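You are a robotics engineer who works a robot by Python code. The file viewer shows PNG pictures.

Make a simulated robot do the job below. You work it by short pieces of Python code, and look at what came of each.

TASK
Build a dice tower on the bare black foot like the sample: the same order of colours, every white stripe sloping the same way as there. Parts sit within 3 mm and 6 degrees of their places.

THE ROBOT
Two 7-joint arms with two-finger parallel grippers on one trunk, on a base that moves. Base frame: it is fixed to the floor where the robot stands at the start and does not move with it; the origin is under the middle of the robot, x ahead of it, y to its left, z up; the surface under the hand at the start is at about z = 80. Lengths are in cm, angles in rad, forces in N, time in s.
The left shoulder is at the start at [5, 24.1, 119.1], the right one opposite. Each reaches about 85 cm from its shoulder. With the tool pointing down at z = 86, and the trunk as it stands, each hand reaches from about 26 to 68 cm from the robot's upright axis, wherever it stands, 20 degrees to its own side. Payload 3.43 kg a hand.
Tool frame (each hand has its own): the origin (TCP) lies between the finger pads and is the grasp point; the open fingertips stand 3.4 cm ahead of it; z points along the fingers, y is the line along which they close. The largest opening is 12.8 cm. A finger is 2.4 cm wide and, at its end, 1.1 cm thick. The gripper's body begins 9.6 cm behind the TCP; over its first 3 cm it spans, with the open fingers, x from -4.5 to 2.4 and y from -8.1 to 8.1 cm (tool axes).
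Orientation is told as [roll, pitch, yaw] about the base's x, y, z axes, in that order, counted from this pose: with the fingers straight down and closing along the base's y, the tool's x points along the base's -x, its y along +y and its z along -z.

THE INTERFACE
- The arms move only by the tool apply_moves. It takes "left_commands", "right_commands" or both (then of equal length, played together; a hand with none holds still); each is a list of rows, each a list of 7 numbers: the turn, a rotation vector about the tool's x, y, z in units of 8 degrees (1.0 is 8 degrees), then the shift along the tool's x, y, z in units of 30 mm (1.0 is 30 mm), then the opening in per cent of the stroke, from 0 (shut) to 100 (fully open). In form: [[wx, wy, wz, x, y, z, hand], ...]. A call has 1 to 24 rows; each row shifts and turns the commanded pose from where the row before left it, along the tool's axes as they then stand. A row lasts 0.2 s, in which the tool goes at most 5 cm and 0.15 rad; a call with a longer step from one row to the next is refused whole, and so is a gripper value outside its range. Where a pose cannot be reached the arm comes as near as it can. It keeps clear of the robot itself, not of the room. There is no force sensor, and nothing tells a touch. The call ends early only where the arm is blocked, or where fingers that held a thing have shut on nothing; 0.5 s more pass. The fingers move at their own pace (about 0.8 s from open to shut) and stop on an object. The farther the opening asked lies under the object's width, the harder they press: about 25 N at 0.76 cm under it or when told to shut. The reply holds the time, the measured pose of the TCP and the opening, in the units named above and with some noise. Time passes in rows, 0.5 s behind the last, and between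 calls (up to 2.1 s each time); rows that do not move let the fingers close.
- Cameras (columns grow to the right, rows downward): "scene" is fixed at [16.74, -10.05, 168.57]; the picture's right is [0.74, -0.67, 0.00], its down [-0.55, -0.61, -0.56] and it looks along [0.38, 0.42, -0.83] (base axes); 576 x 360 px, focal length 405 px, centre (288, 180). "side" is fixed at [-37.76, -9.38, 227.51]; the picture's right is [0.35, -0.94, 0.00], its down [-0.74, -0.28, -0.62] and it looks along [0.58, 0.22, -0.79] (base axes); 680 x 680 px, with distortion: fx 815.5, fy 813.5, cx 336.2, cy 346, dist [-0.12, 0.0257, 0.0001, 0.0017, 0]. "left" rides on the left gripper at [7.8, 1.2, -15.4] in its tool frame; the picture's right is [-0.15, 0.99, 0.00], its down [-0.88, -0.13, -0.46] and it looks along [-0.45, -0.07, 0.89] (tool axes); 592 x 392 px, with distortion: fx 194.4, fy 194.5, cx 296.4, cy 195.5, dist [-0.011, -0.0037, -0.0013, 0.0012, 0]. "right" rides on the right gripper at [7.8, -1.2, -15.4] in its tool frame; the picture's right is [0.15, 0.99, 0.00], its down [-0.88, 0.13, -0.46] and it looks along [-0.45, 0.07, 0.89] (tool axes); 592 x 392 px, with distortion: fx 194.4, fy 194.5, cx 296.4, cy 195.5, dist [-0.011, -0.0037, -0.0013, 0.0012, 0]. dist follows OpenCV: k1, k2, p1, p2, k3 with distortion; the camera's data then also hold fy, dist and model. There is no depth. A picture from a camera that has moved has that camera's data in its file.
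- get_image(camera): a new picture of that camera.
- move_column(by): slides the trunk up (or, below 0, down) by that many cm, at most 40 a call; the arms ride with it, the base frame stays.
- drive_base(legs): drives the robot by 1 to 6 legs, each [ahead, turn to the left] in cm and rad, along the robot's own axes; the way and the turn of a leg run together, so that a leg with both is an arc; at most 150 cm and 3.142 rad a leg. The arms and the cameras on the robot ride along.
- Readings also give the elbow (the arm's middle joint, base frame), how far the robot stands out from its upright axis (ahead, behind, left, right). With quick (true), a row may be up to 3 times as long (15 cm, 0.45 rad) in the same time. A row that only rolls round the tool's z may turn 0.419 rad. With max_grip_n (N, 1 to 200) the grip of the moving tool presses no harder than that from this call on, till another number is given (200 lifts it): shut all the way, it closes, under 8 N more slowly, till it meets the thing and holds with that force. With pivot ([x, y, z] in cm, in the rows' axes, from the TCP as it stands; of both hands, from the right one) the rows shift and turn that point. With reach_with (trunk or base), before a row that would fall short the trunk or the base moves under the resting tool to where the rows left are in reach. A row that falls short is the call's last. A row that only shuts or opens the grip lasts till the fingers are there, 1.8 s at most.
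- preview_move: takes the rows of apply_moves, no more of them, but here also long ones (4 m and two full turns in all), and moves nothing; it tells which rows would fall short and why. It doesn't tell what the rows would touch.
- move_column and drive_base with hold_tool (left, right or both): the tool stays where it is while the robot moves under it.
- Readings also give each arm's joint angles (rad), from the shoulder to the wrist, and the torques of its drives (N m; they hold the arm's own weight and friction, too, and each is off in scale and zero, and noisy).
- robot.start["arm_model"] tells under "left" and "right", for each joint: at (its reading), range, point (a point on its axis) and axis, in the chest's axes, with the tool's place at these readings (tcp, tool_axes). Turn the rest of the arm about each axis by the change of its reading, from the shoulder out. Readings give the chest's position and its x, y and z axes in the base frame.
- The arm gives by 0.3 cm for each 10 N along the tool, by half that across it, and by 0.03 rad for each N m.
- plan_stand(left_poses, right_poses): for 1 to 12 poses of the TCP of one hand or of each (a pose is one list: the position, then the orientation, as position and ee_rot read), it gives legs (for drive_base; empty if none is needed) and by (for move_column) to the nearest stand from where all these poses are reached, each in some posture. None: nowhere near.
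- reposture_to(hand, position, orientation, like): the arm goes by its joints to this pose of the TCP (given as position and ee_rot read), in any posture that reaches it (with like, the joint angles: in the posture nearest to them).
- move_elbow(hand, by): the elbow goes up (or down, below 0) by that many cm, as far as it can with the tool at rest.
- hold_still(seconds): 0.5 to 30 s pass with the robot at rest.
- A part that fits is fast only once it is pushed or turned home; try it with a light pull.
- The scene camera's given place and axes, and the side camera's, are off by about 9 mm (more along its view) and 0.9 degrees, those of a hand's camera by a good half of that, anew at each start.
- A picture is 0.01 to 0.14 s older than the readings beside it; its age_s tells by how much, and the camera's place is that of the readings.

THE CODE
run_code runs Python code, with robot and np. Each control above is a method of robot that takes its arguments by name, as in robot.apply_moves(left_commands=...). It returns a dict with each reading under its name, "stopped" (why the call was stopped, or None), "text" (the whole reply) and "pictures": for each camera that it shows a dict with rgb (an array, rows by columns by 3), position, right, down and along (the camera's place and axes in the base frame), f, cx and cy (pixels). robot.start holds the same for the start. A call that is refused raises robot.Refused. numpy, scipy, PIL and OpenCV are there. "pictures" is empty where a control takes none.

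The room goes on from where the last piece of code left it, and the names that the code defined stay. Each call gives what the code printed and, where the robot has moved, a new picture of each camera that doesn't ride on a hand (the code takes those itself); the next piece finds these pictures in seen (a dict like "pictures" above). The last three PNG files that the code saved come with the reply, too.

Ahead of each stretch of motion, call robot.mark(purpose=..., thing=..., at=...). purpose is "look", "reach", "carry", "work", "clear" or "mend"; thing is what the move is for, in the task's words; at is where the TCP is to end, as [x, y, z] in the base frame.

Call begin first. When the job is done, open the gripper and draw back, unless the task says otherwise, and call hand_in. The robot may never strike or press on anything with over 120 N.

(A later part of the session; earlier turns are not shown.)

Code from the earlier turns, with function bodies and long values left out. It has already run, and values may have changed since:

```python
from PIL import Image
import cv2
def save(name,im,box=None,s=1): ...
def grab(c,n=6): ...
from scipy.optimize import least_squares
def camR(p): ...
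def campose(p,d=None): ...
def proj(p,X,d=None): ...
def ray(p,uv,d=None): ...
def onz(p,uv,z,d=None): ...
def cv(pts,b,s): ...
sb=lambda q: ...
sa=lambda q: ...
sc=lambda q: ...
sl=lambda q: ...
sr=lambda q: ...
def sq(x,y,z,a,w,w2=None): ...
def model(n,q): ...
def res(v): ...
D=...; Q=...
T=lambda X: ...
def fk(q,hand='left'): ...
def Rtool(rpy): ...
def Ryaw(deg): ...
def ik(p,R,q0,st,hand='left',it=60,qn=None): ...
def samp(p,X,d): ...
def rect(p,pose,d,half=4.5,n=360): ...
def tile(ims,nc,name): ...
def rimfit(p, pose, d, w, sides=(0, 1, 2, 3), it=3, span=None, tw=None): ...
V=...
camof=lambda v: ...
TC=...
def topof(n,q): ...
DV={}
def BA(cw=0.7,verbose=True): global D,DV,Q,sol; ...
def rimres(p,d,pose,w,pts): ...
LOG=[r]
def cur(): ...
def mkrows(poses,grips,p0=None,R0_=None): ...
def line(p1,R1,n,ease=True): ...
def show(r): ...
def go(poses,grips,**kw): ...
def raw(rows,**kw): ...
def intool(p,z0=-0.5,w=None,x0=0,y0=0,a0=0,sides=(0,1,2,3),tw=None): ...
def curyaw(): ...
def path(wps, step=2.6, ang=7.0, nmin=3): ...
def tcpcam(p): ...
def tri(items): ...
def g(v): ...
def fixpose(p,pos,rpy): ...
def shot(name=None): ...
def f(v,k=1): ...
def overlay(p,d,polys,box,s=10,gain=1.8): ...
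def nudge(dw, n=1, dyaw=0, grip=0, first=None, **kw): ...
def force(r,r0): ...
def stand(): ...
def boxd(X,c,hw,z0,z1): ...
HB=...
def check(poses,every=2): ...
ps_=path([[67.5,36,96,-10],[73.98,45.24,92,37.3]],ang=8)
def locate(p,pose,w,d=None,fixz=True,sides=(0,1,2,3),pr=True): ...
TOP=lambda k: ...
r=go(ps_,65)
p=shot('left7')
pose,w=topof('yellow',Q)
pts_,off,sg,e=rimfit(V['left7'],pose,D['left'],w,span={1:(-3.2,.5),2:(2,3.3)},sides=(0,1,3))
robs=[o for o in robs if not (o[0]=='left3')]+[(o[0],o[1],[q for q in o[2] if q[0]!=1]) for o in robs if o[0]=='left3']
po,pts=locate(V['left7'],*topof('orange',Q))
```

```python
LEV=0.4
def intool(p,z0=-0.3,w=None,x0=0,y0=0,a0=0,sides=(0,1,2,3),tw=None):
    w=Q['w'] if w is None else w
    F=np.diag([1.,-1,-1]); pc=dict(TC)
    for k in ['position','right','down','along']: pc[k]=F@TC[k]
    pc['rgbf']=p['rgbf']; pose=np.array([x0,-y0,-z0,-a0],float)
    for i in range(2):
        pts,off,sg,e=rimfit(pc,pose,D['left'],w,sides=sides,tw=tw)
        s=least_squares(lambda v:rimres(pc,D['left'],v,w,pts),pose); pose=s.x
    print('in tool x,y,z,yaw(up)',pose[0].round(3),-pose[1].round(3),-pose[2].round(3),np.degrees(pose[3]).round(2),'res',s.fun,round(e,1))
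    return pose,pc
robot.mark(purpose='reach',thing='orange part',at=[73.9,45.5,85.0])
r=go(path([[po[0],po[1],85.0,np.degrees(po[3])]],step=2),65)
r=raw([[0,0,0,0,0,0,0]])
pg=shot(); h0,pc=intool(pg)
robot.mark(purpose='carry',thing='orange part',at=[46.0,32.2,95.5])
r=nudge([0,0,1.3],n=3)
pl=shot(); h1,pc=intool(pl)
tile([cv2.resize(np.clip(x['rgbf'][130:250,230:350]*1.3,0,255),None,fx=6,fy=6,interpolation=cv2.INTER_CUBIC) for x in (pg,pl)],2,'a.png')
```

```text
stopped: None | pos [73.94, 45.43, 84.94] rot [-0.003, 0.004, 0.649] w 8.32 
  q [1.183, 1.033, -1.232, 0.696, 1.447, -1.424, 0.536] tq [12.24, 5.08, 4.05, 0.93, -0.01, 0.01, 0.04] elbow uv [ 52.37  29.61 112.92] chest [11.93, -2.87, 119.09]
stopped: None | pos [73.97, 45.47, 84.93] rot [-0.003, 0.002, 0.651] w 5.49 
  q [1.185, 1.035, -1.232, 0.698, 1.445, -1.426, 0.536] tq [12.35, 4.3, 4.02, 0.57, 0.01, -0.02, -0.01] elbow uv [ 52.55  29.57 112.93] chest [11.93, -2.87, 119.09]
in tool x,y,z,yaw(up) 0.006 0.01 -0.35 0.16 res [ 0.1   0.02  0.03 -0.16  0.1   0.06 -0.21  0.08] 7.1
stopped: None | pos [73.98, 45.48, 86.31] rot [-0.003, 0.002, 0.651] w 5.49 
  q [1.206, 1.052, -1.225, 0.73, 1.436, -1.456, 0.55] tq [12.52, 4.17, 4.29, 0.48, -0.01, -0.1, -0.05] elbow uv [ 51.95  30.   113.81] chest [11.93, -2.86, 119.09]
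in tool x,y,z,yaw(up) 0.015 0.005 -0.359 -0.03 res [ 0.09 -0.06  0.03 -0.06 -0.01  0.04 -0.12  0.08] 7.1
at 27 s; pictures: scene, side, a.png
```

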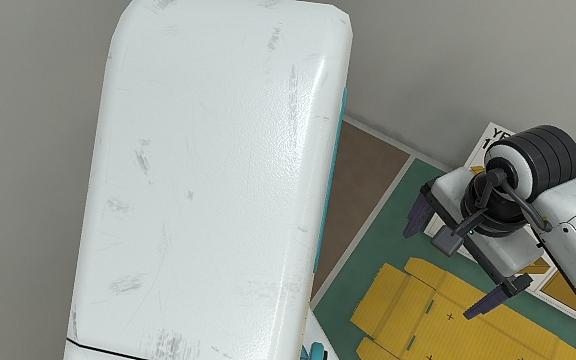

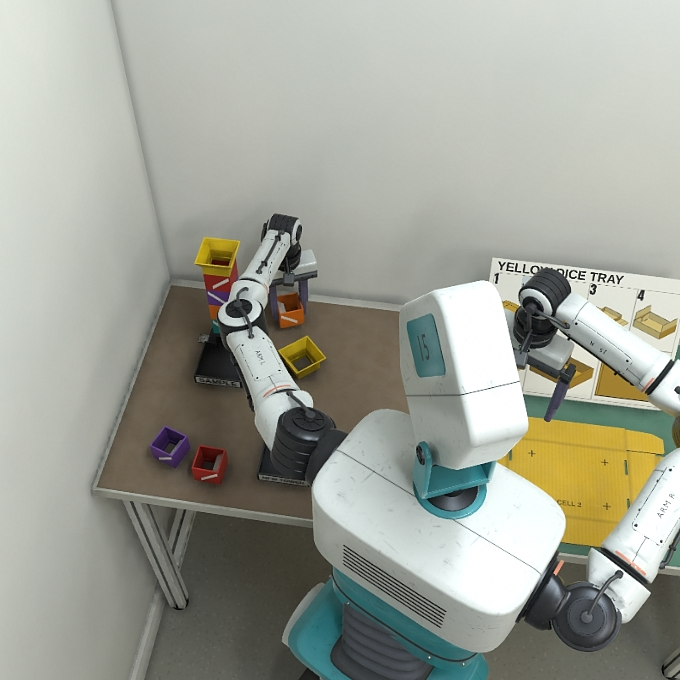

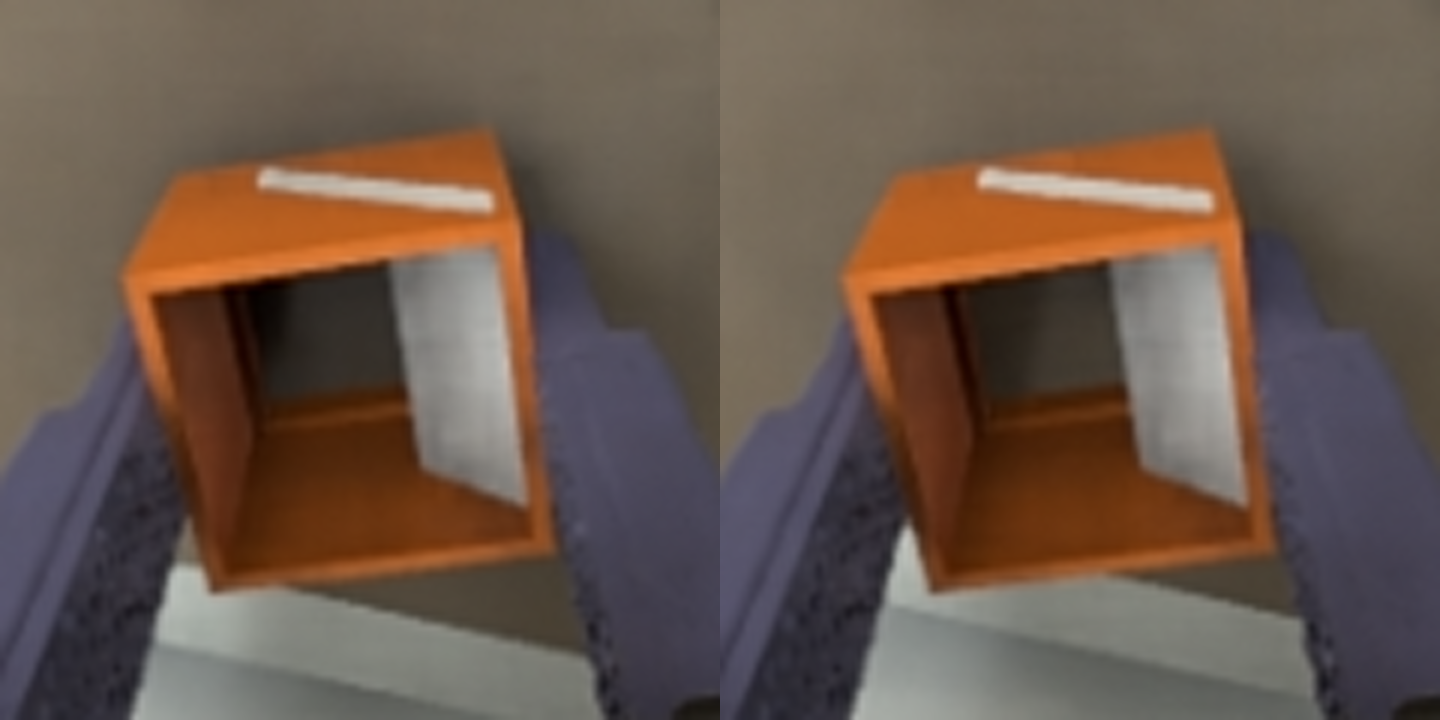

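```python
LEV=0.5
ps_=path([[73.4,43.8,91.5,22],[70,36.5,97,-25],[66,31.5,98.5,-135]],ang=8.2); print(len(ps_))
check(ps_,3)
pv=robot.preview_move(left_commands=mkrows(ps_,[0]*30))['text']; print(pv)
```

```text
23
0 [73.89 45.19 87.53] [ 1.22  1.07 -1.22  0.77  1.43 -1.48  0.52] 0.0 elbow [ 52.11  30.49 114.12] fore-sample 8.0 hand-sample 4.5 hand max uv [88.49 35.79]
3 [72.79 42.3  93.28] [ 1.31  1.16 -1.22  1.01  1.43 -1.61  0.29] 0.0 elbow [ 51.02  32.51 116.07] fore-sample 10.9 hand-sample 4.6 hand max uv [84.8 32. ]
6 [70.87 38.09 96.25] [ 1.34  1.21 -1.21  1.25  1.45 -1.68  0.05] 0.0 elbow [ 50.07  33.82 116.87] fore-sample 13.8 hand-sample 6.9 hand max uv [84.21 29.78]
9 [69.47 35.71 97.28] [ 1.35  1.24 -1.21  1.37  1.47 -1.7  -0.26] 0.0 elbow [ 49.59  34.41 117.16] fore-sample 15.3 hand-sample 6.4 hand max uv [83.36 30.42]
12 [68.33 34.1  97.79] [ 1.35  1.26 -1.21  1.46  1.49 -1.71 -0.61] 0.0 elbow [ 49.24  34.82 117.32] fore-sample 16.3 hand-sample 7.0 hand max uv [81.6  29.94]
15 [67.33 32.8  98.17] [ 1.36  1.27 -1.21  1.53  1.5  -1.72 -0.97] 0.0 elbow [ 48.97  35.12 117.45] fore-sample 17.0 hand-sample 8.7 hand max uv [79.47 28.32]
18 [66.55 31.9  98.4 ] [ 1.36  1.28 -1.22  1.58  1.51 -1.73 -1.34] 0.0 elbow [ 48.75  35.36 117.54] fore-sample 17.6 hand-sample 10.2 hand max uv [80.54 26.84]
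21 [66.05 31.51 98.5 ] [ 1.36  1.29 -1.22  1.61  1.52 -1.73 -1.74] 0.0 elbow [ 48.56  35.56 117.61] fore-sample 17.9 hand-sample 12.9 hand max uv [82.25 24.07]
22 [66.  31.5 98.5] [ 1.36  1.29 -1.22  1.61  1.52 -1.73 -1.81] 0.0 elbow [ 48.53  35.59 117.62] fore-sample 17.9 hand-sample 13.4 hand max uv [82.4  23.51]
every row is in reach
at 27 s; pictures: scene, side
```

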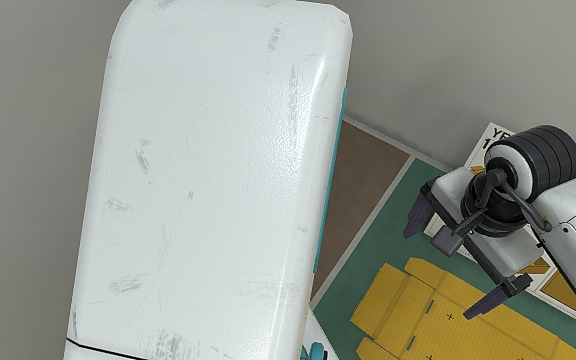

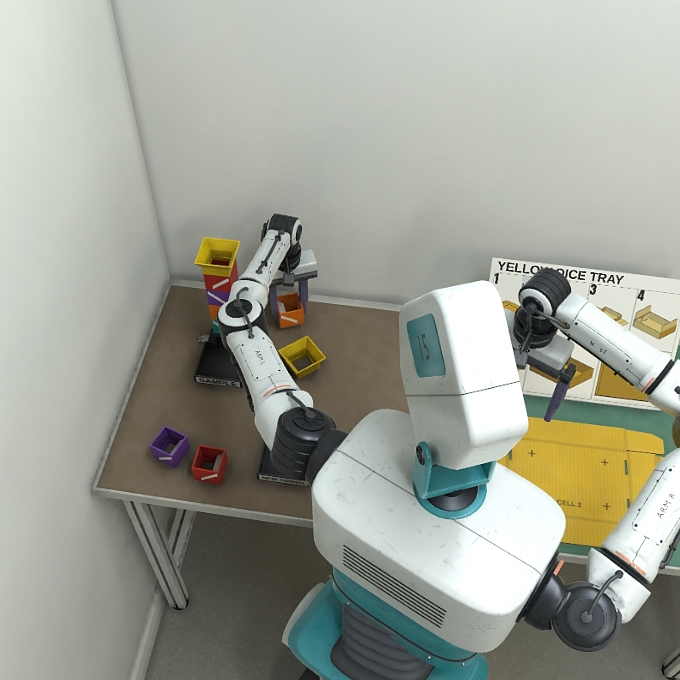

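```python
robot.mark(purpose='carry',thing='orange part',at=[46.0,32.2,95.5])
r=go(ps_,0)
p=shot(); h,pc=intool(p); assert abs(h[2]-h1[2])<.3 and r['stopped'] is None
r=robot.drive_base(legs=[[-12,0]]); LOG.append(r); show(r); print(r['robot x, y, heading'])
p=shot('left8'); h,pc=intool(p); save('a.png',p['rgb'],None,2)
ps=grab('scene'); pd=grab('side')
tile([overlay(ps,D['scene'],[(sq(*TOP(k),Q['w']),(255,0,0)) for k in(1,)],(230,160,290,230),12,1.3),overlay(pd,D['side'],[(sq(*TOP(k),Q['w']),(255,0,0)) for k in(1,)],(265,380,325,450),12,1.3)],2,'b.png')
```

```text
stopped: None | pos [65.95, 31.4, 98.34] rot [-0.01, 0.001, -2.353] w 5.49 
  q [1.346, 1.29, -1.204, 1.609, 1.51, -1.731, -1.803] tq [9.87, 1.68, 6.51, 0.77, -0.06, 0.08, -0.02] elbow uv [ 48.6   35.47 117.53] chest [11.91, -3.17, 119.05]
in tool x,y,z,yaw(up) 0.046 0.011 -0.384 -0.0 res [-0.08 -0.01  0.07  0.02 -0.06 -0.06  0.06  0.03] 7.9
stopped: None | pos [54.3, 34.35, 98.3] rot [-0.004, 0.003, -2.357] w 5.49 
  q [1.344, 1.295, -1.204, 1.616, 1.511, -1.726, -1.806] tq [10.7, 2.41, 6.81, 0.22, 0.04, -0.09, -0.03] elbow uv [ 37.64  40.98 117.58] chest [0.45, -0.19, 119.19]
[0.57, -0.16, -0.24]
in tool x,y,z,yaw(up) 0.04 0.011 -0.385 0.26 res [-0.09  0.07  0.03 -0.    0.05 -0.08  0.03 -0.  ] 8.3
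at 34 s; pictures: scene, side, a.png, b.png
```

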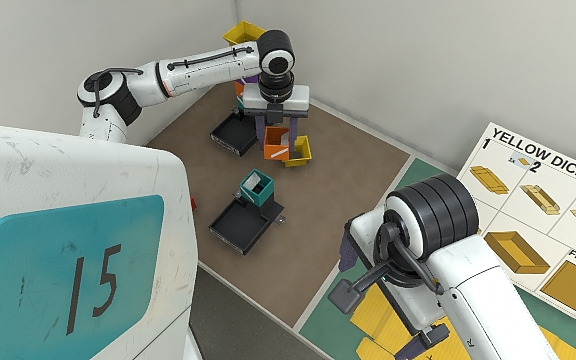

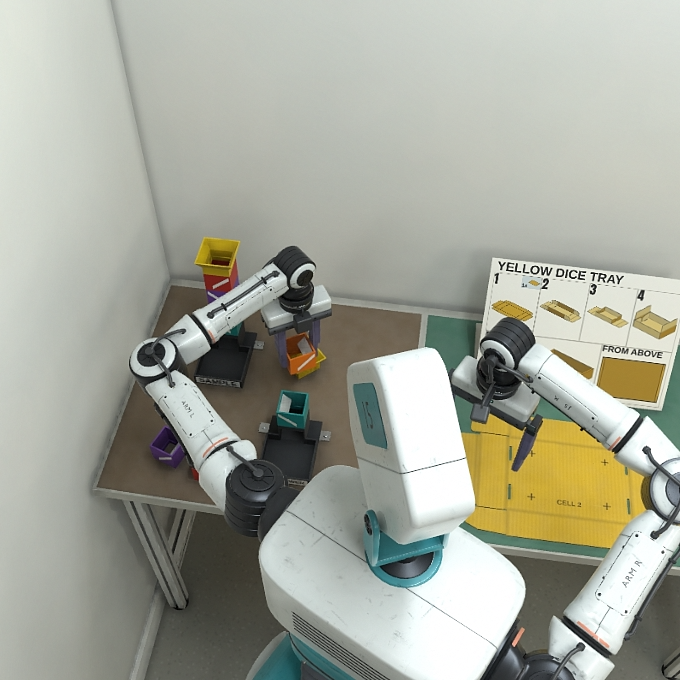

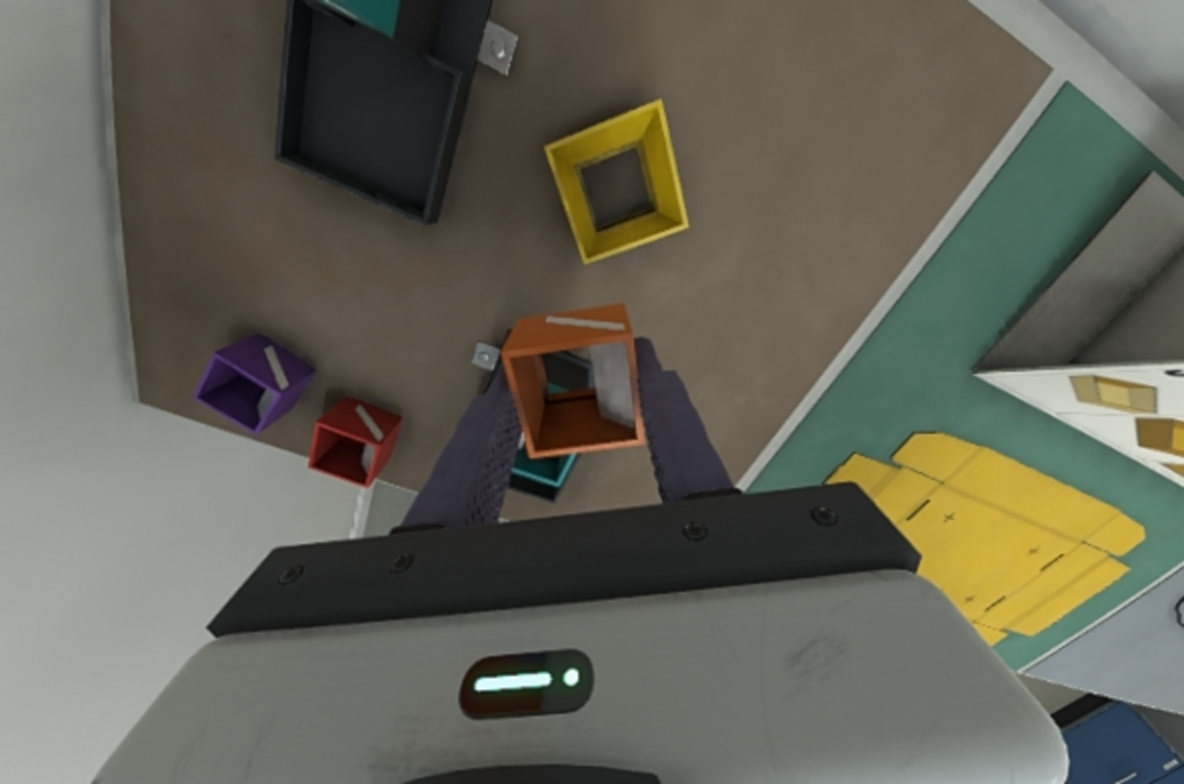

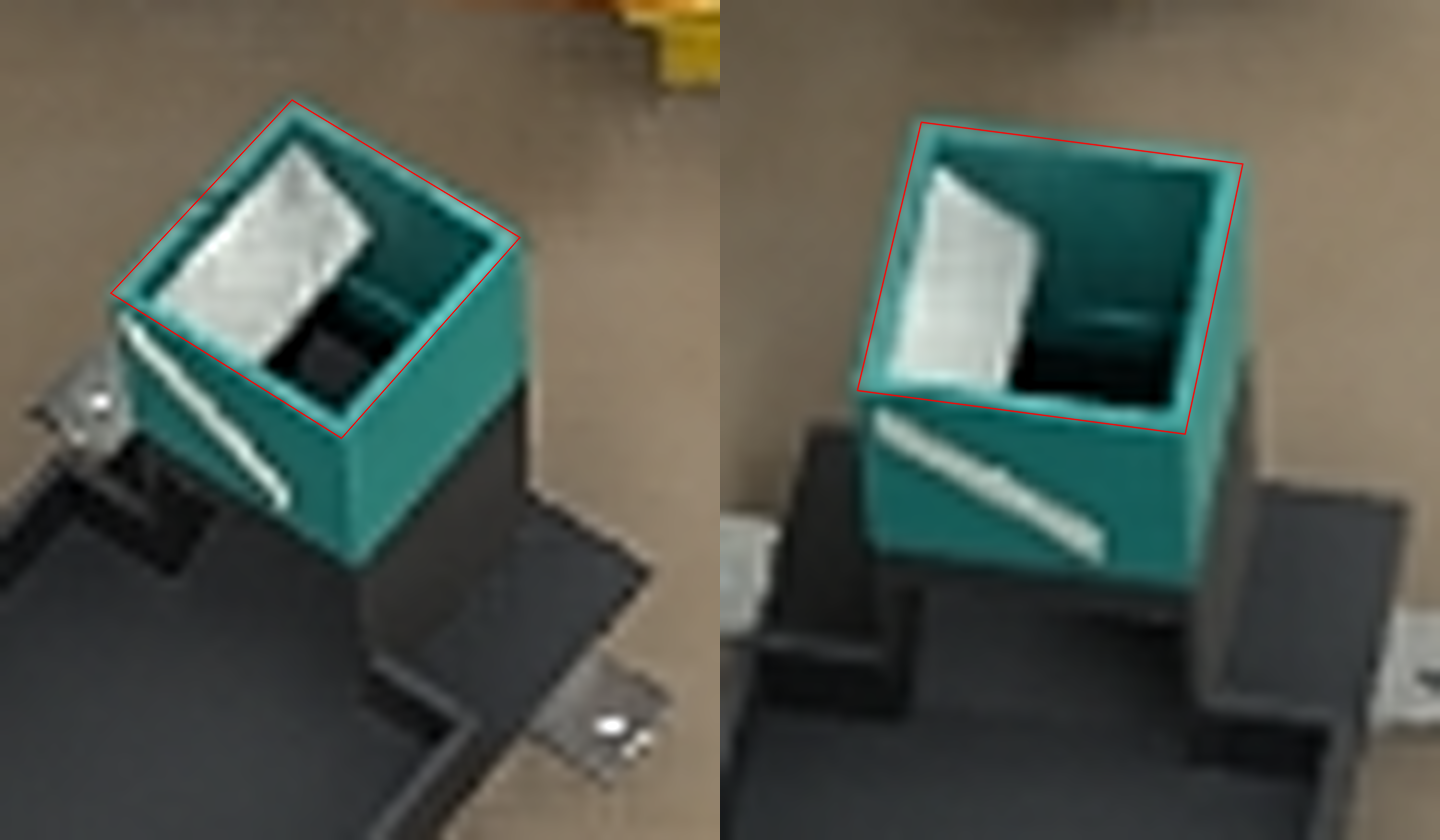

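```python
for n in ['yellow','purple','red']: robs.append(('left8',n,locate(V['left8'],*topof(n,Q))[1]))
BA(cw=1.0)
for v in V:
    if camof(v)=='left': print(v,(DV[v]-D['left'])*[1,1,1,1000,1000,1000])
tS,_=locate(ps,TOP(1),Q['w'],D['scene']); tD,_=locate(pd,TOP(1),Q['w'],D['side']); tL,_=locate(V['left6'],TOP(1),Q['w'],DV['left6'])
h,pc=intool(V['left8'])
t1=(tS+tD+2*tL)/4
yaw=np.degrees(t1[3])-180-0.1
hin=np.array([h[0],-h[1],-h[2]])
seat=np.array([t1[0],t1[1],t1[2]+Q['h']])-Ryaw(yaw)@hin; print('seat',seat,yaw)
robot.mark(purpose='carry',thing='orange part',at=[float(x) for x in seat])
r=go(path([[48.3,32.8,98.1,-160],[seat[0],seat[1],seat[2]+1.3,yaw]],step=2,ang=7),0)
p=shot(); ps=grab('scene'); pd=grab('side')
def views(p,ps,pd,k,tt,up=0):
    polys=[(sq(tt[0],tt[1],tt[2],tt[3],Q['w']),(255,255,0)),(sq(tt[0],tt[1],tt[2]-Q['h'],tt[3],Q['w']),(255,255,255))]
    Image.fromarray(overlay(p,D['left'],polys,(240,125,335,200),14,1.6)).save('a.png')
    c1=proj(ps,tt[:3],D['scene'])[0].astype(int); c2=proj(pd,tt[:3],D['side'])[0].astype(int)
    tile([overlay(ps,D['scene'],[],(c1[0]-35,c1[1]-45,c1[0]+35,c1[1]+50),10,1.3),overlay(pd,D['side'],[],(c2[0]-35,c2[1]-45,c2[0]+35,c2[1]+50),10,1.3)],2,'b.png')
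views(p,ps,pd,1,t1)
h,pc=intool(p); hin=np.array([h[0],-h[1],-h[2]]); print('plug - target',p['tcp']+p['Rt']@(hin+[0,0,5.3])-t1[:3])
```

```text
pose [62.71 37.41 84.47] 55.45 res [-0.01 -0.09 -0.01 -0.01 -0.07 -0.05 -0.05  0.03] 6.3
pose [31.31 54.   85.28] -6.22 res [-0.05  0.08  0.04 -0.03  0.06 -0.02 -0.02  0.03] 2.3
pose [30.62 44.39 85.28] 10.07 res [-0.04 -0.01 -0.02 -0.03 -0.01 -0.04 -0.03 -0.03] 3.7
z0 80.51(0.142); h 4.82(0.025); w 5.57(0.009); zf 86.20(0.140); hy 3.99(0.037); wy 7.81(0.015); purplex 31.41(0.051); purpley 54.00(0.052); purplea -6.05(0.005); redx 30.73(0.043); redy 44.37(0.045); reda 10.50(0.004); footx 45.99(0.036); footy 32.25(0.034); foota 12.60(0.003); tealx 36.51(0.039); tealy 13.04(0.046); teala 37.77(0.004); orangex 73.82(0.058); orangey 45.41(0.051); orangea 37.50(0.004); yellowx 62.77(0.040); yellowy 37.43(0.037); yellowa 55.43(0.002); syelx 63.26(0.097); syely 55.51(0.108); syela 12.88(0.013)
scene [ 0.78  0.44 -0.25] [-0.36  0.01 -0.22]
side [-0.14  0.03  0.1 ] [ 0.11 -0.17 -0.72]
left [ 0.61 -0.34 -0.54] [-0.32  0.38  0.23]
right [0.16 0.37 0.56] [-0.46 -0.42 -0.48]
finger [1.12 3.39] rms 0.8458140094960782
left [-0.02 -0.04  0.02  0.22 -0.4   0.73]
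left1 [ 0.03 -0.01 -0.02  0.33  0.45  0.12]
left2 [ 0.01  0.02  0.01 -0.85 -0.03 -1.31]
left3 [ 0.01 -0.02 -0.05  0.07  0.04 -0.04]
left4 [-0.    0.    0.03 -0.28 -0.7  -0.01]
left5 [-0.04 -0.01 -0.   -0.05  0.32  0.1 ]
left6 [ 0.06  0.01 -0.04  0.06  0.55  0.26]
left7 [-0.03 -0.06 -0.    0.45 -0.13 -0.2 ]
left8 [ 0.02 -0.03 -0.01  0.6   0.18  0.13]
pose [46.02 32.28 91.03] 12.26 res [-0.   -0.03  0.14  0.11 -0.06  0.03  0.13  0.11] 13.1
pose [46.04 32.22 91.03] 12.98 res [ 0.03 -0.02 -0.34 -0.44 -0.03  0.05 -0.42 -0.36] 6.1
pose [46.04 32.26 91.03] 12.7 res [0.06 0.17 0.12 0.04 0.14 0.11 0.1  0.11] 3.2
in tool x,y,z,yaw(up) 0.058 0.021 -0.421 0.29 res [-0.09  0.06  0.03 -0.    0.04 -0.08  0.03 -0.  ] 8.3
seat [45.97 32.27 95.43] -167.43776820519997
stopped: None | pos [45.89, 32.22, 96.72] rot [-0.004, 0.003, -2.919] w 5.49 
  q [1.257, 1.497, -1.204, 2.002, 1.569, -1.63, -2.176] tq [7.92, 2.52, 6.45, -0.18, 0.01, -0.08, 0.04] elbow uv [ 32.79  44.77 118.44] chest [0.41, -0.18, 119.19]
in tool x,y,z,yaw(up) 0.045 0.025 -0.392 0.31 res [-0.05 -0.02  0.13 -0.07 -0.09 -0.   -0.02  0.08] 7.3
plug - target [-0.09 -0.04  0.79]
at 36 s; pictures: scene, side, a.png, b.png
```

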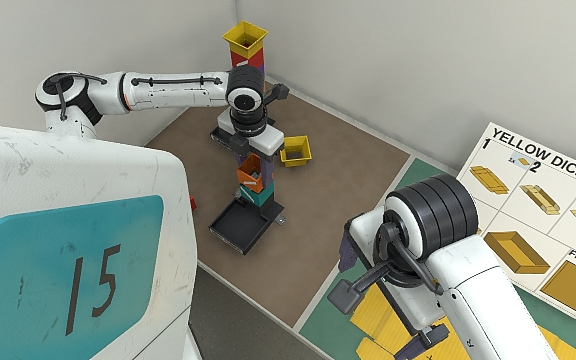

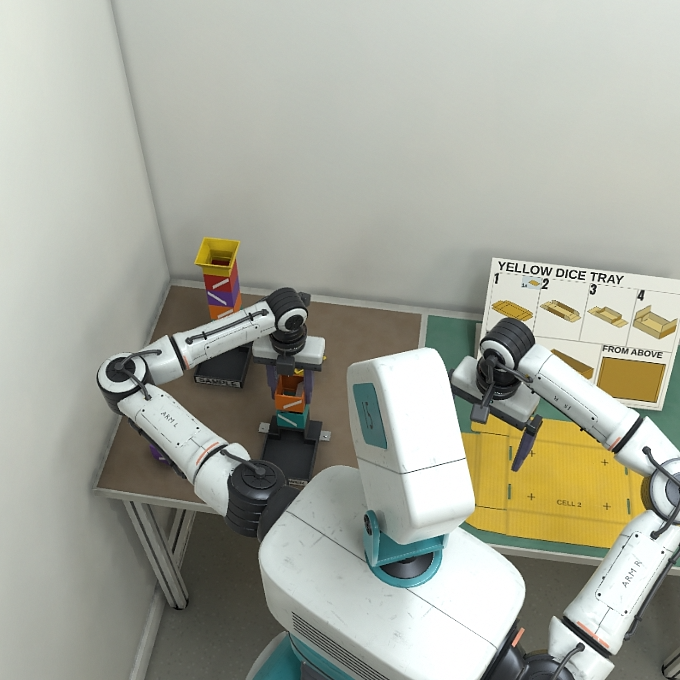

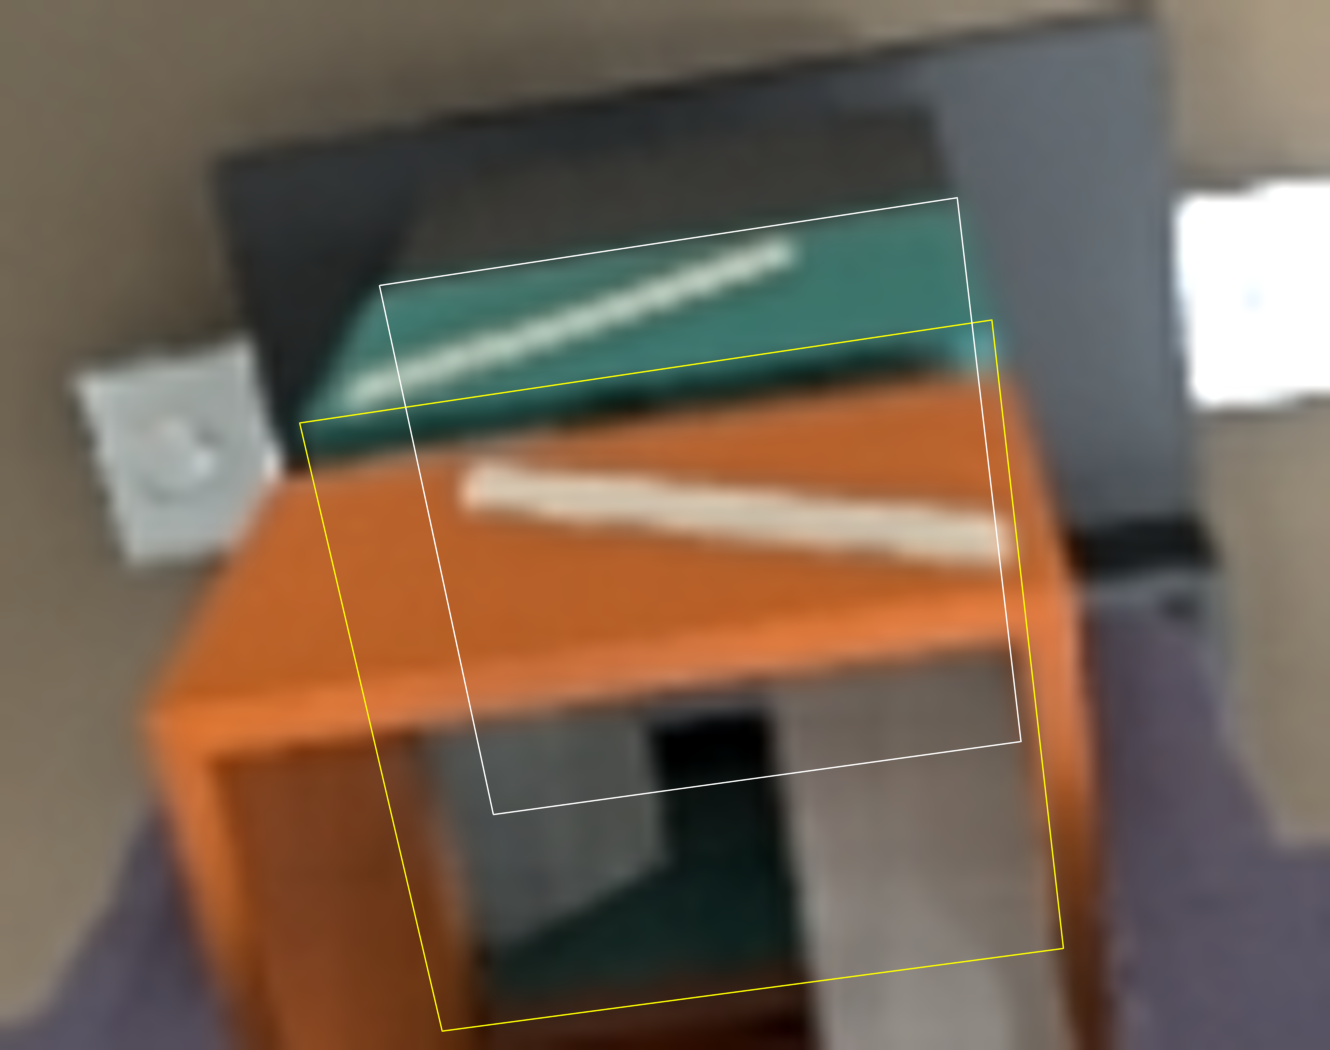

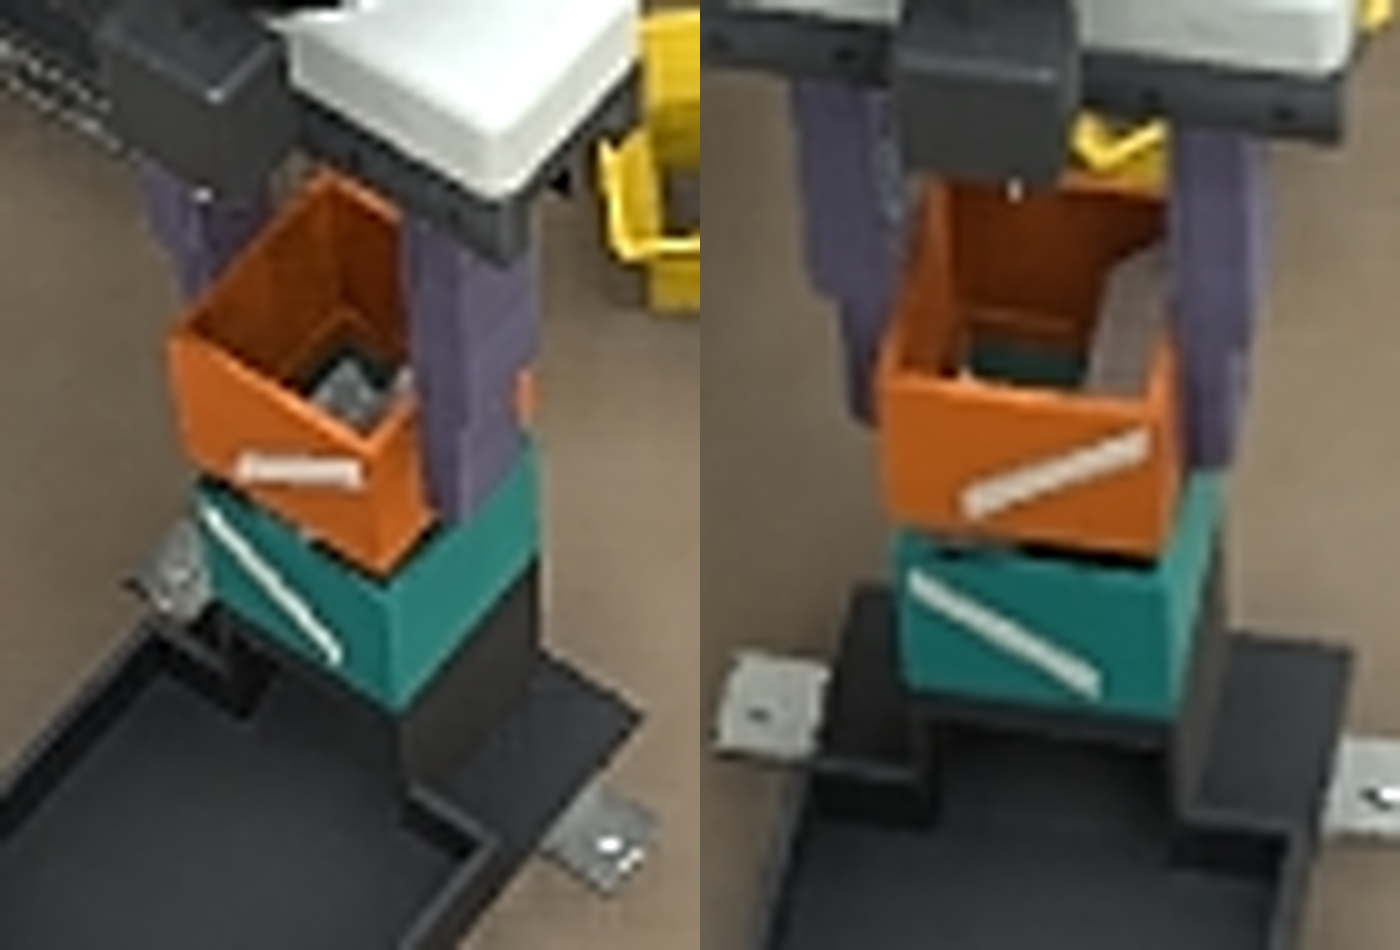

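```python
rfree=LOG[-1]
r=nudge([0.07,0.06,-1.6],n=6,first=2,dyaw=-0.2); print(force(r,rfree),'seat',seat)
p=shot(); ps=grab('scene'); pd=grab('side'); views(p,ps,pd,1,t1); _=intool(p)
```

```text
stopped: None | pos [45.98, 32.37, 95.44] rot [-0.001, 0.002, -2.926] w 5.49 
  q [1.23, 1.499, -1.22, 1.995, 1.552, -1.59, -2.19] tq [5.27, 3.0, 4.79, -0.69, -0.69, 0.41, -0.09] elbow uv [ 33.    44.97 118.58] chest [0.3, -0.13, 119.15]
[ 2.78  0.85 -8.53] seat [45.97 32.27 95.43]
in tool x,y,z,yaw(up) 0.045 0.026 -0.388 0.32 res [-0.02 -0.01  0.15 -0.13 -0.06  0.01 -0.09  0.11] 7.2
at 37 s; pictures: scene, side, a.png, b.png
```

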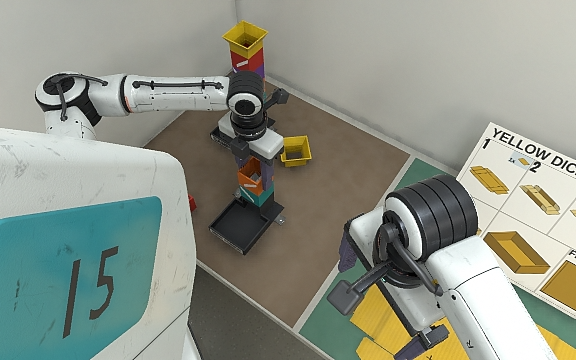

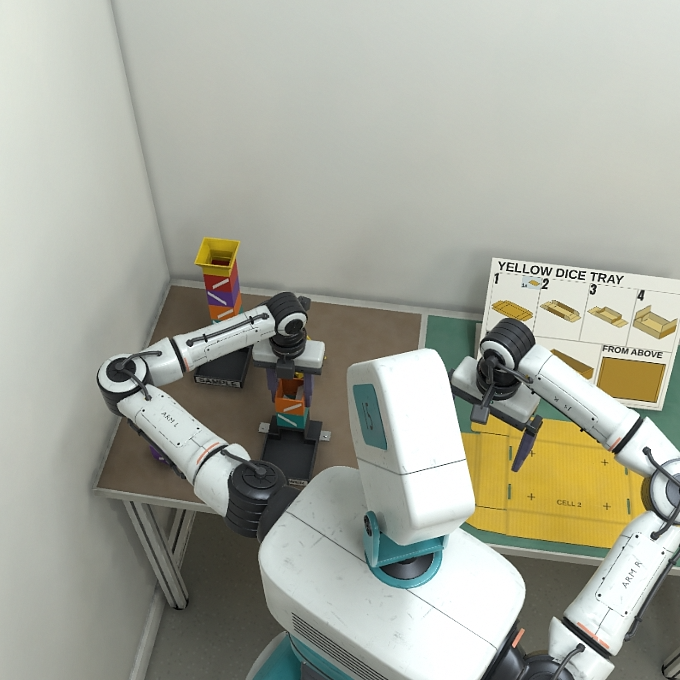

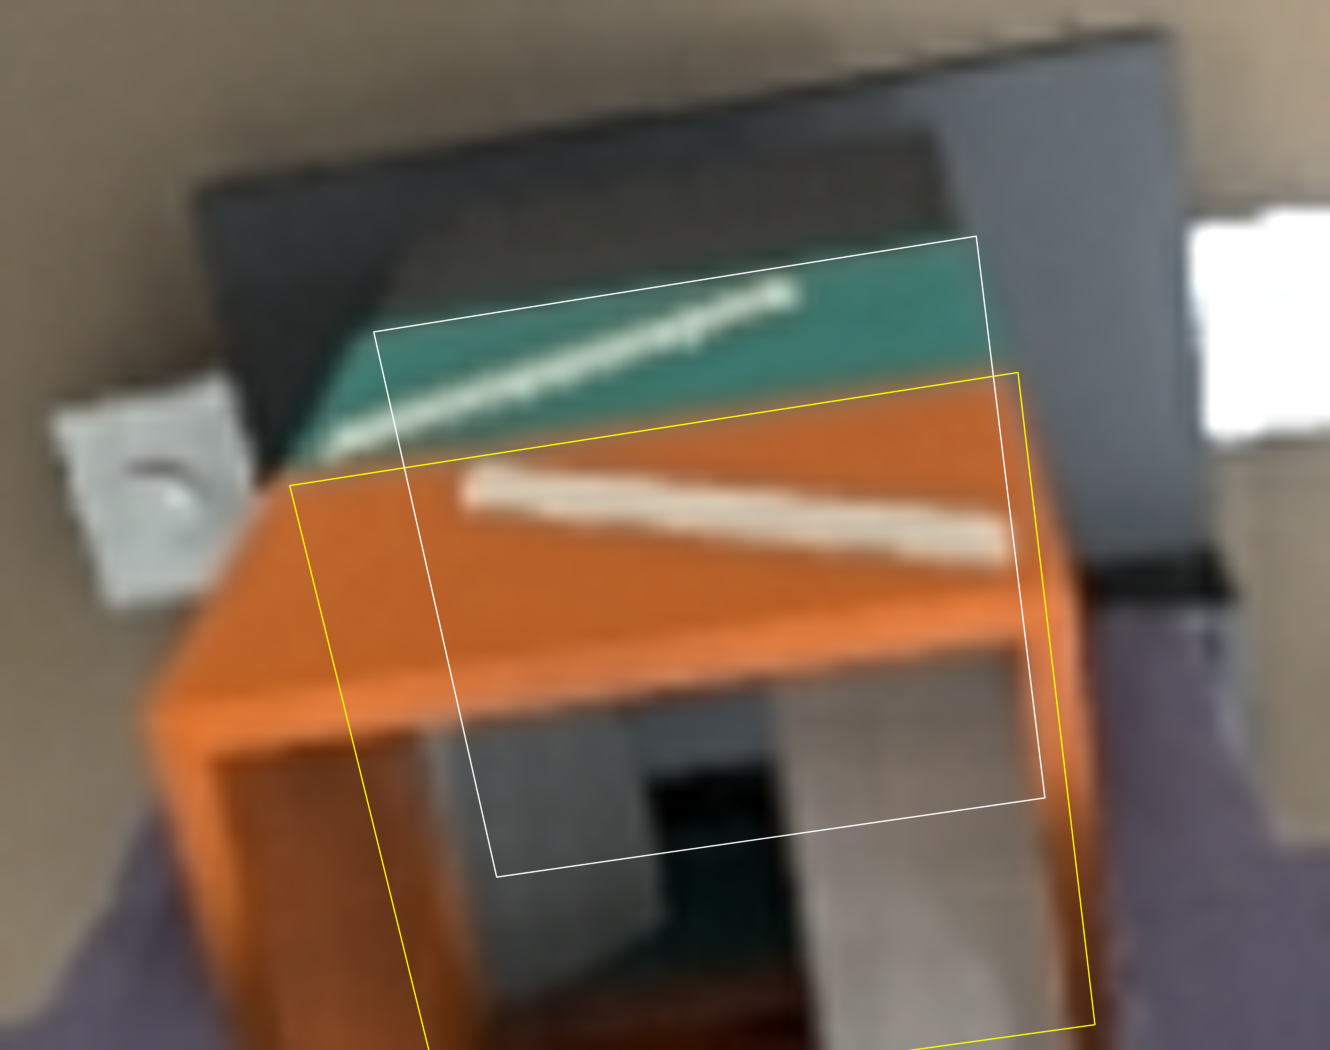

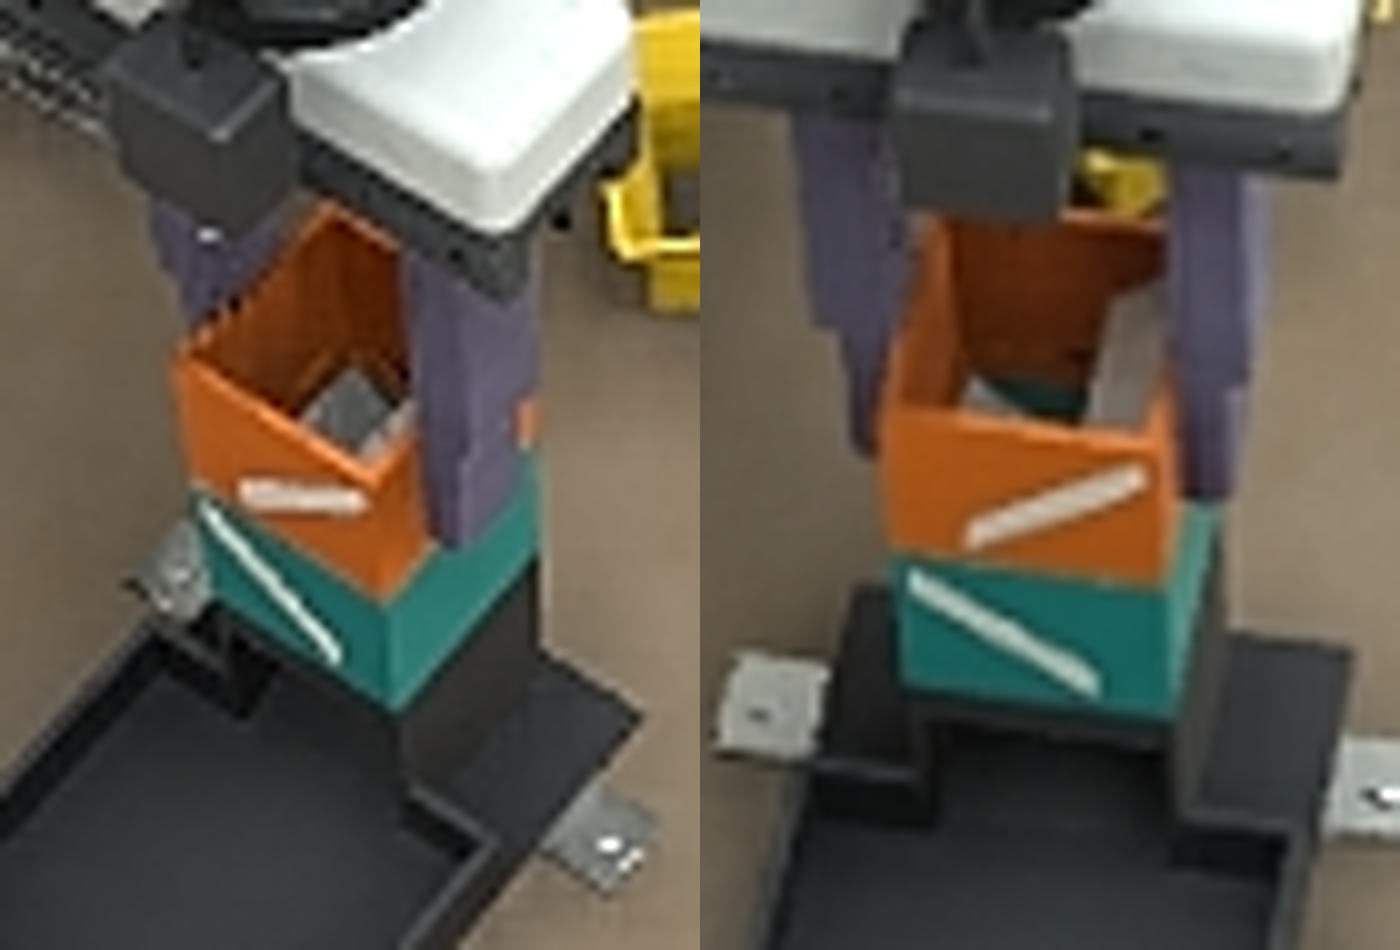

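```python
robot.mark(purpose='work',thing='orange part',at=[46.0,32.3,95.4])
r=nudge([-0.08,-0.04,-0.8],n=3); print(force(r,rfree))
p=shot(); _=intool(p)
r=nudge([0.04,0,1.4],n=4); print(force(r,rfree))
p=shot(); _=intool(p)
```

```text
stopped: None | pos [45.97, 32.37, 95.44] rot [0.0, 0.005, -2.928] w 5.49 
  q [1.225, 1.499, -1.218, 1.993, 1.55, -1.587, -2.192] tq [-0.23, 1.78, -0.18, 0.22, -0.3, 0.57, -0.05] elbow uv [ 33.    44.97 118.58] chest [0.11, -0.09, 119.26]
[  2.14  -0.58 -24.95]
in tool x,y,z,yaw(up) 0.049 0.027 -0.397 0.32 res [-0.03 -0.02  0.14 -0.09 -0.06 -0.   -0.06  0.1 ] 7.3
stopped: None | pos [46.01, 32.27, 95.62] rot [-0.004, 0.003, -2.929] w 5.49 
  q [1.23, 1.501, -1.211, 2.0, 1.553, -1.6, -2.189] tq [7.91, 3.29, 6.49, 0.08, -0.04, -0.1, -0.05] elbow uv [ 33.    44.97 118.58] chest [0.29, -0.2, 119.14]
[-0.09  0.26  0.36]
in tool x,y,z,yaw(up) 0.05 0.028 -0.4 0.32 res [-0.02 -0.02  0.13 -0.1  -0.07  0.02 -0.06  0.09] 7.3
at 39 s; pictures: scene, side
```

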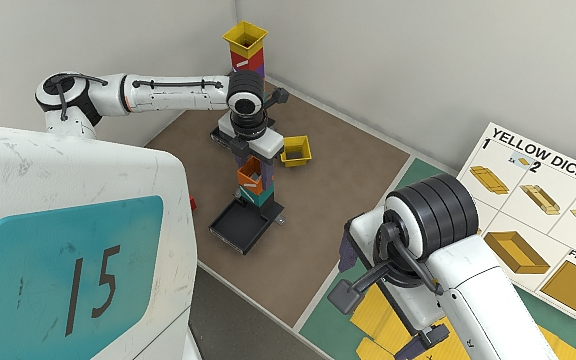

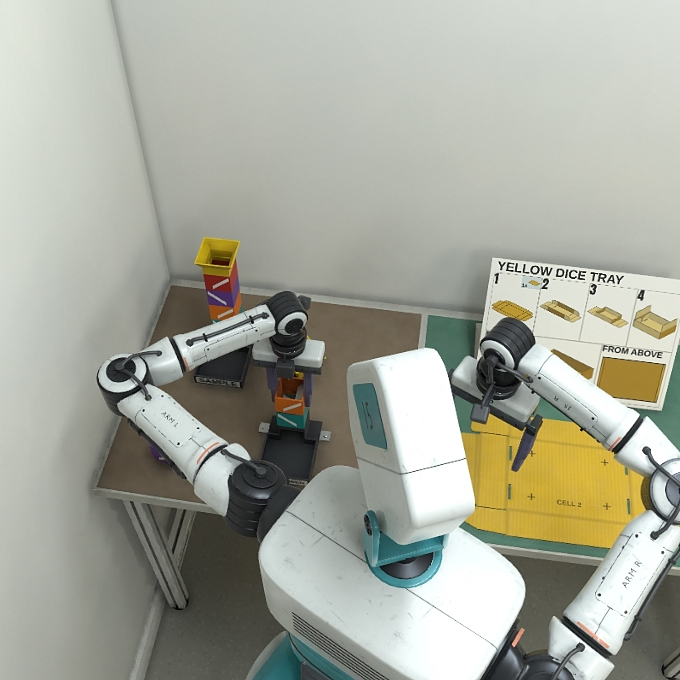

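```python
robot.mark(purpose='carry',thing='orange part',at=[46.0,32.27,95.4])
r=nudge([-0.02,0,-0.27],n=1); print(force(r,rfree))
robot.mark(purpose='clear',thing='orange part',at=[46.0,32.27,100.8])
r=raw([[0,0,0,0,0,0,59]]); assert r['left_gripper_width']>7
r=nudge([0,0,5.4],n=3,grip=59)
p=shot('left9'); ps=grab('scene'); pd=grab('side')
t2,_=locate(p,TOP(2),Q['w']); _=locate(p,TOP(2),Q['w'],fixz=False); views(p,ps,pd,2,t2)
ps_=path([[41,39,101,-115],[Q['purplex'],Q['purpley'],92,np.degrees(Q['purplea'])]],ang=8.2); print(len(ps_))
check(ps_+[(np.array([31.4,54,85]),Ryaw(-6))],3)
print(robot.preview_move(left_commands=mkrows(ps_+[(np.array([31.4,54,85]),Ryaw(-6))],[59]*30))['text'])
print('left edge',T(onz(V['left8'],np.array([(100,30),(134,402)])/2,80,D['left'])))
```

```text
stopped: None | pos [46.06, 32.19, 95.51] rot [-0.004, 0.003, -2.929] w 5.49 
  q [1.227, 1.496, -1.213, 1.997, 1.552, -1.595, -2.187] tq [7.47, 2.82, 6.37, -0.19, -0.07, 0.01, -0.01] elbow uv [ 33.08  44.6  118.24] chest [0.29, -0.2, 119.16]
[ 0.36  0.08 -0.88]
stopped: None | pos [46.07, 32.18, 95.52] rot [-0.004, 0.003, -2.929] w 7.6 
  q [1.227, 1.496, -1.213, 1.997, 1.552, -1.597, -2.187] tq [7.51, 3.33, 6.18, 0.28, 0.0, 0.02, -0.01] elbow uv [ 33.08  44.6  118.24] chest [0.3, -0.2, 119.16]
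stopped: None | pos [46.03, 32.28, 100.84] rot [-0.004, 0.003, -2.929] w 7.6 
  q [1.311, 1.478, -1.117, 1.983, 1.625, -1.759, -2.18] tq [7.1, 2.03, 5.98, -0.41, -0.05, 0.01, -0.01] elbow uv [ 33.5   44.48 118.93] chest [0.3, -0.19, 119.16]
pose [46.04 32.27 95.85] 12.66 res [-0.02  0.04  0.08  0.05  0.02  0.01  0.08  0.05] 5.0
pose [46.06 32.27 95.88] 12.66 res [-0.05  0.01  0.03  0.01 -0.02 -0.04  0.04  0.01] 5.0
21
0 [ 45.64  32.78 100.87] [ 1.31  1.5  -1.12  1.99  1.63 -1.75 -2.13] 0.0 elbow [ 32.83  44.87 118.99] fore-sample 27.7 hand-sample 15.5 hand max uv [62.64 28.63]
3 [ 43.3   35.83 100.98] [ 1.3   1.64 -1.13  2.03  1.66 -1.72 -1.78] 0.0 elbow [ 29.36  46.88 120.06] fore-sample 27.3 hand-sample 13.2 hand max uv [61.34 32.34]
6 [ 41.02  38.97 101.  ] [ 1.29  1.77 -1.14  2.06  1.69 -1.68 -1.46] 0.0 elbow [ 25.71  48.36 121.16] fore-sample 27.2 hand-sample 13.1 hand max uv [58.12 38.57]
9 [ 38.81  42.19 100.46] [ 1.28  1.9  -1.18  2.06  1.7  -1.63 -1.15] 0.0 elbow [ 22.06  49.3  122.24] fore-sample 27.3 hand-sample 16.3 hand max uv [53.84 43.6 ]
12 [36.64 45.47 98.94] [ 1.26  2.01 -1.26  2.05  1.7  -1.54 -0.86] 0.0 elbow [ 18.72  49.71 123.26] fore-sample 27.5 hand-sample 17.4 hand max uv [52.79 47.77]
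15 [34.51 48.83 96.61] [ 1.24  2.1  -1.36  2.02  1.69 -1.44 -0.57] 0.0 elbow [ 16.09  49.76 124.07] fore-sample 27.7 hand-sample 17.8 hand max uv [52.13 51.22]
18 [32.43 52.25 93.65] [ 1.23  2.16 -1.48  1.96  1.67 -1.32 -0.27] 0.0 elbow [ 14.42  49.66 124.55] fore-sample 27.9 hand-sample 19.9 hand max uv [50.15 52.8 ]
21 [31.4 54.  85. ] [ 1.23  2.09 -1.76  1.87  1.59 -1.05 -0.1 ] 0.0 elbow [ 16.45  49.85 123.37] fore-sample 27.6 hand-sample 23.0 hand max uv [48.64 52.95]
every row is in reach
left edge [[64.16 60.02 80.  ]
 [32.12 59.79 80.  ]]
at 41 s; pictures: scene, side, a.png, b.png
```

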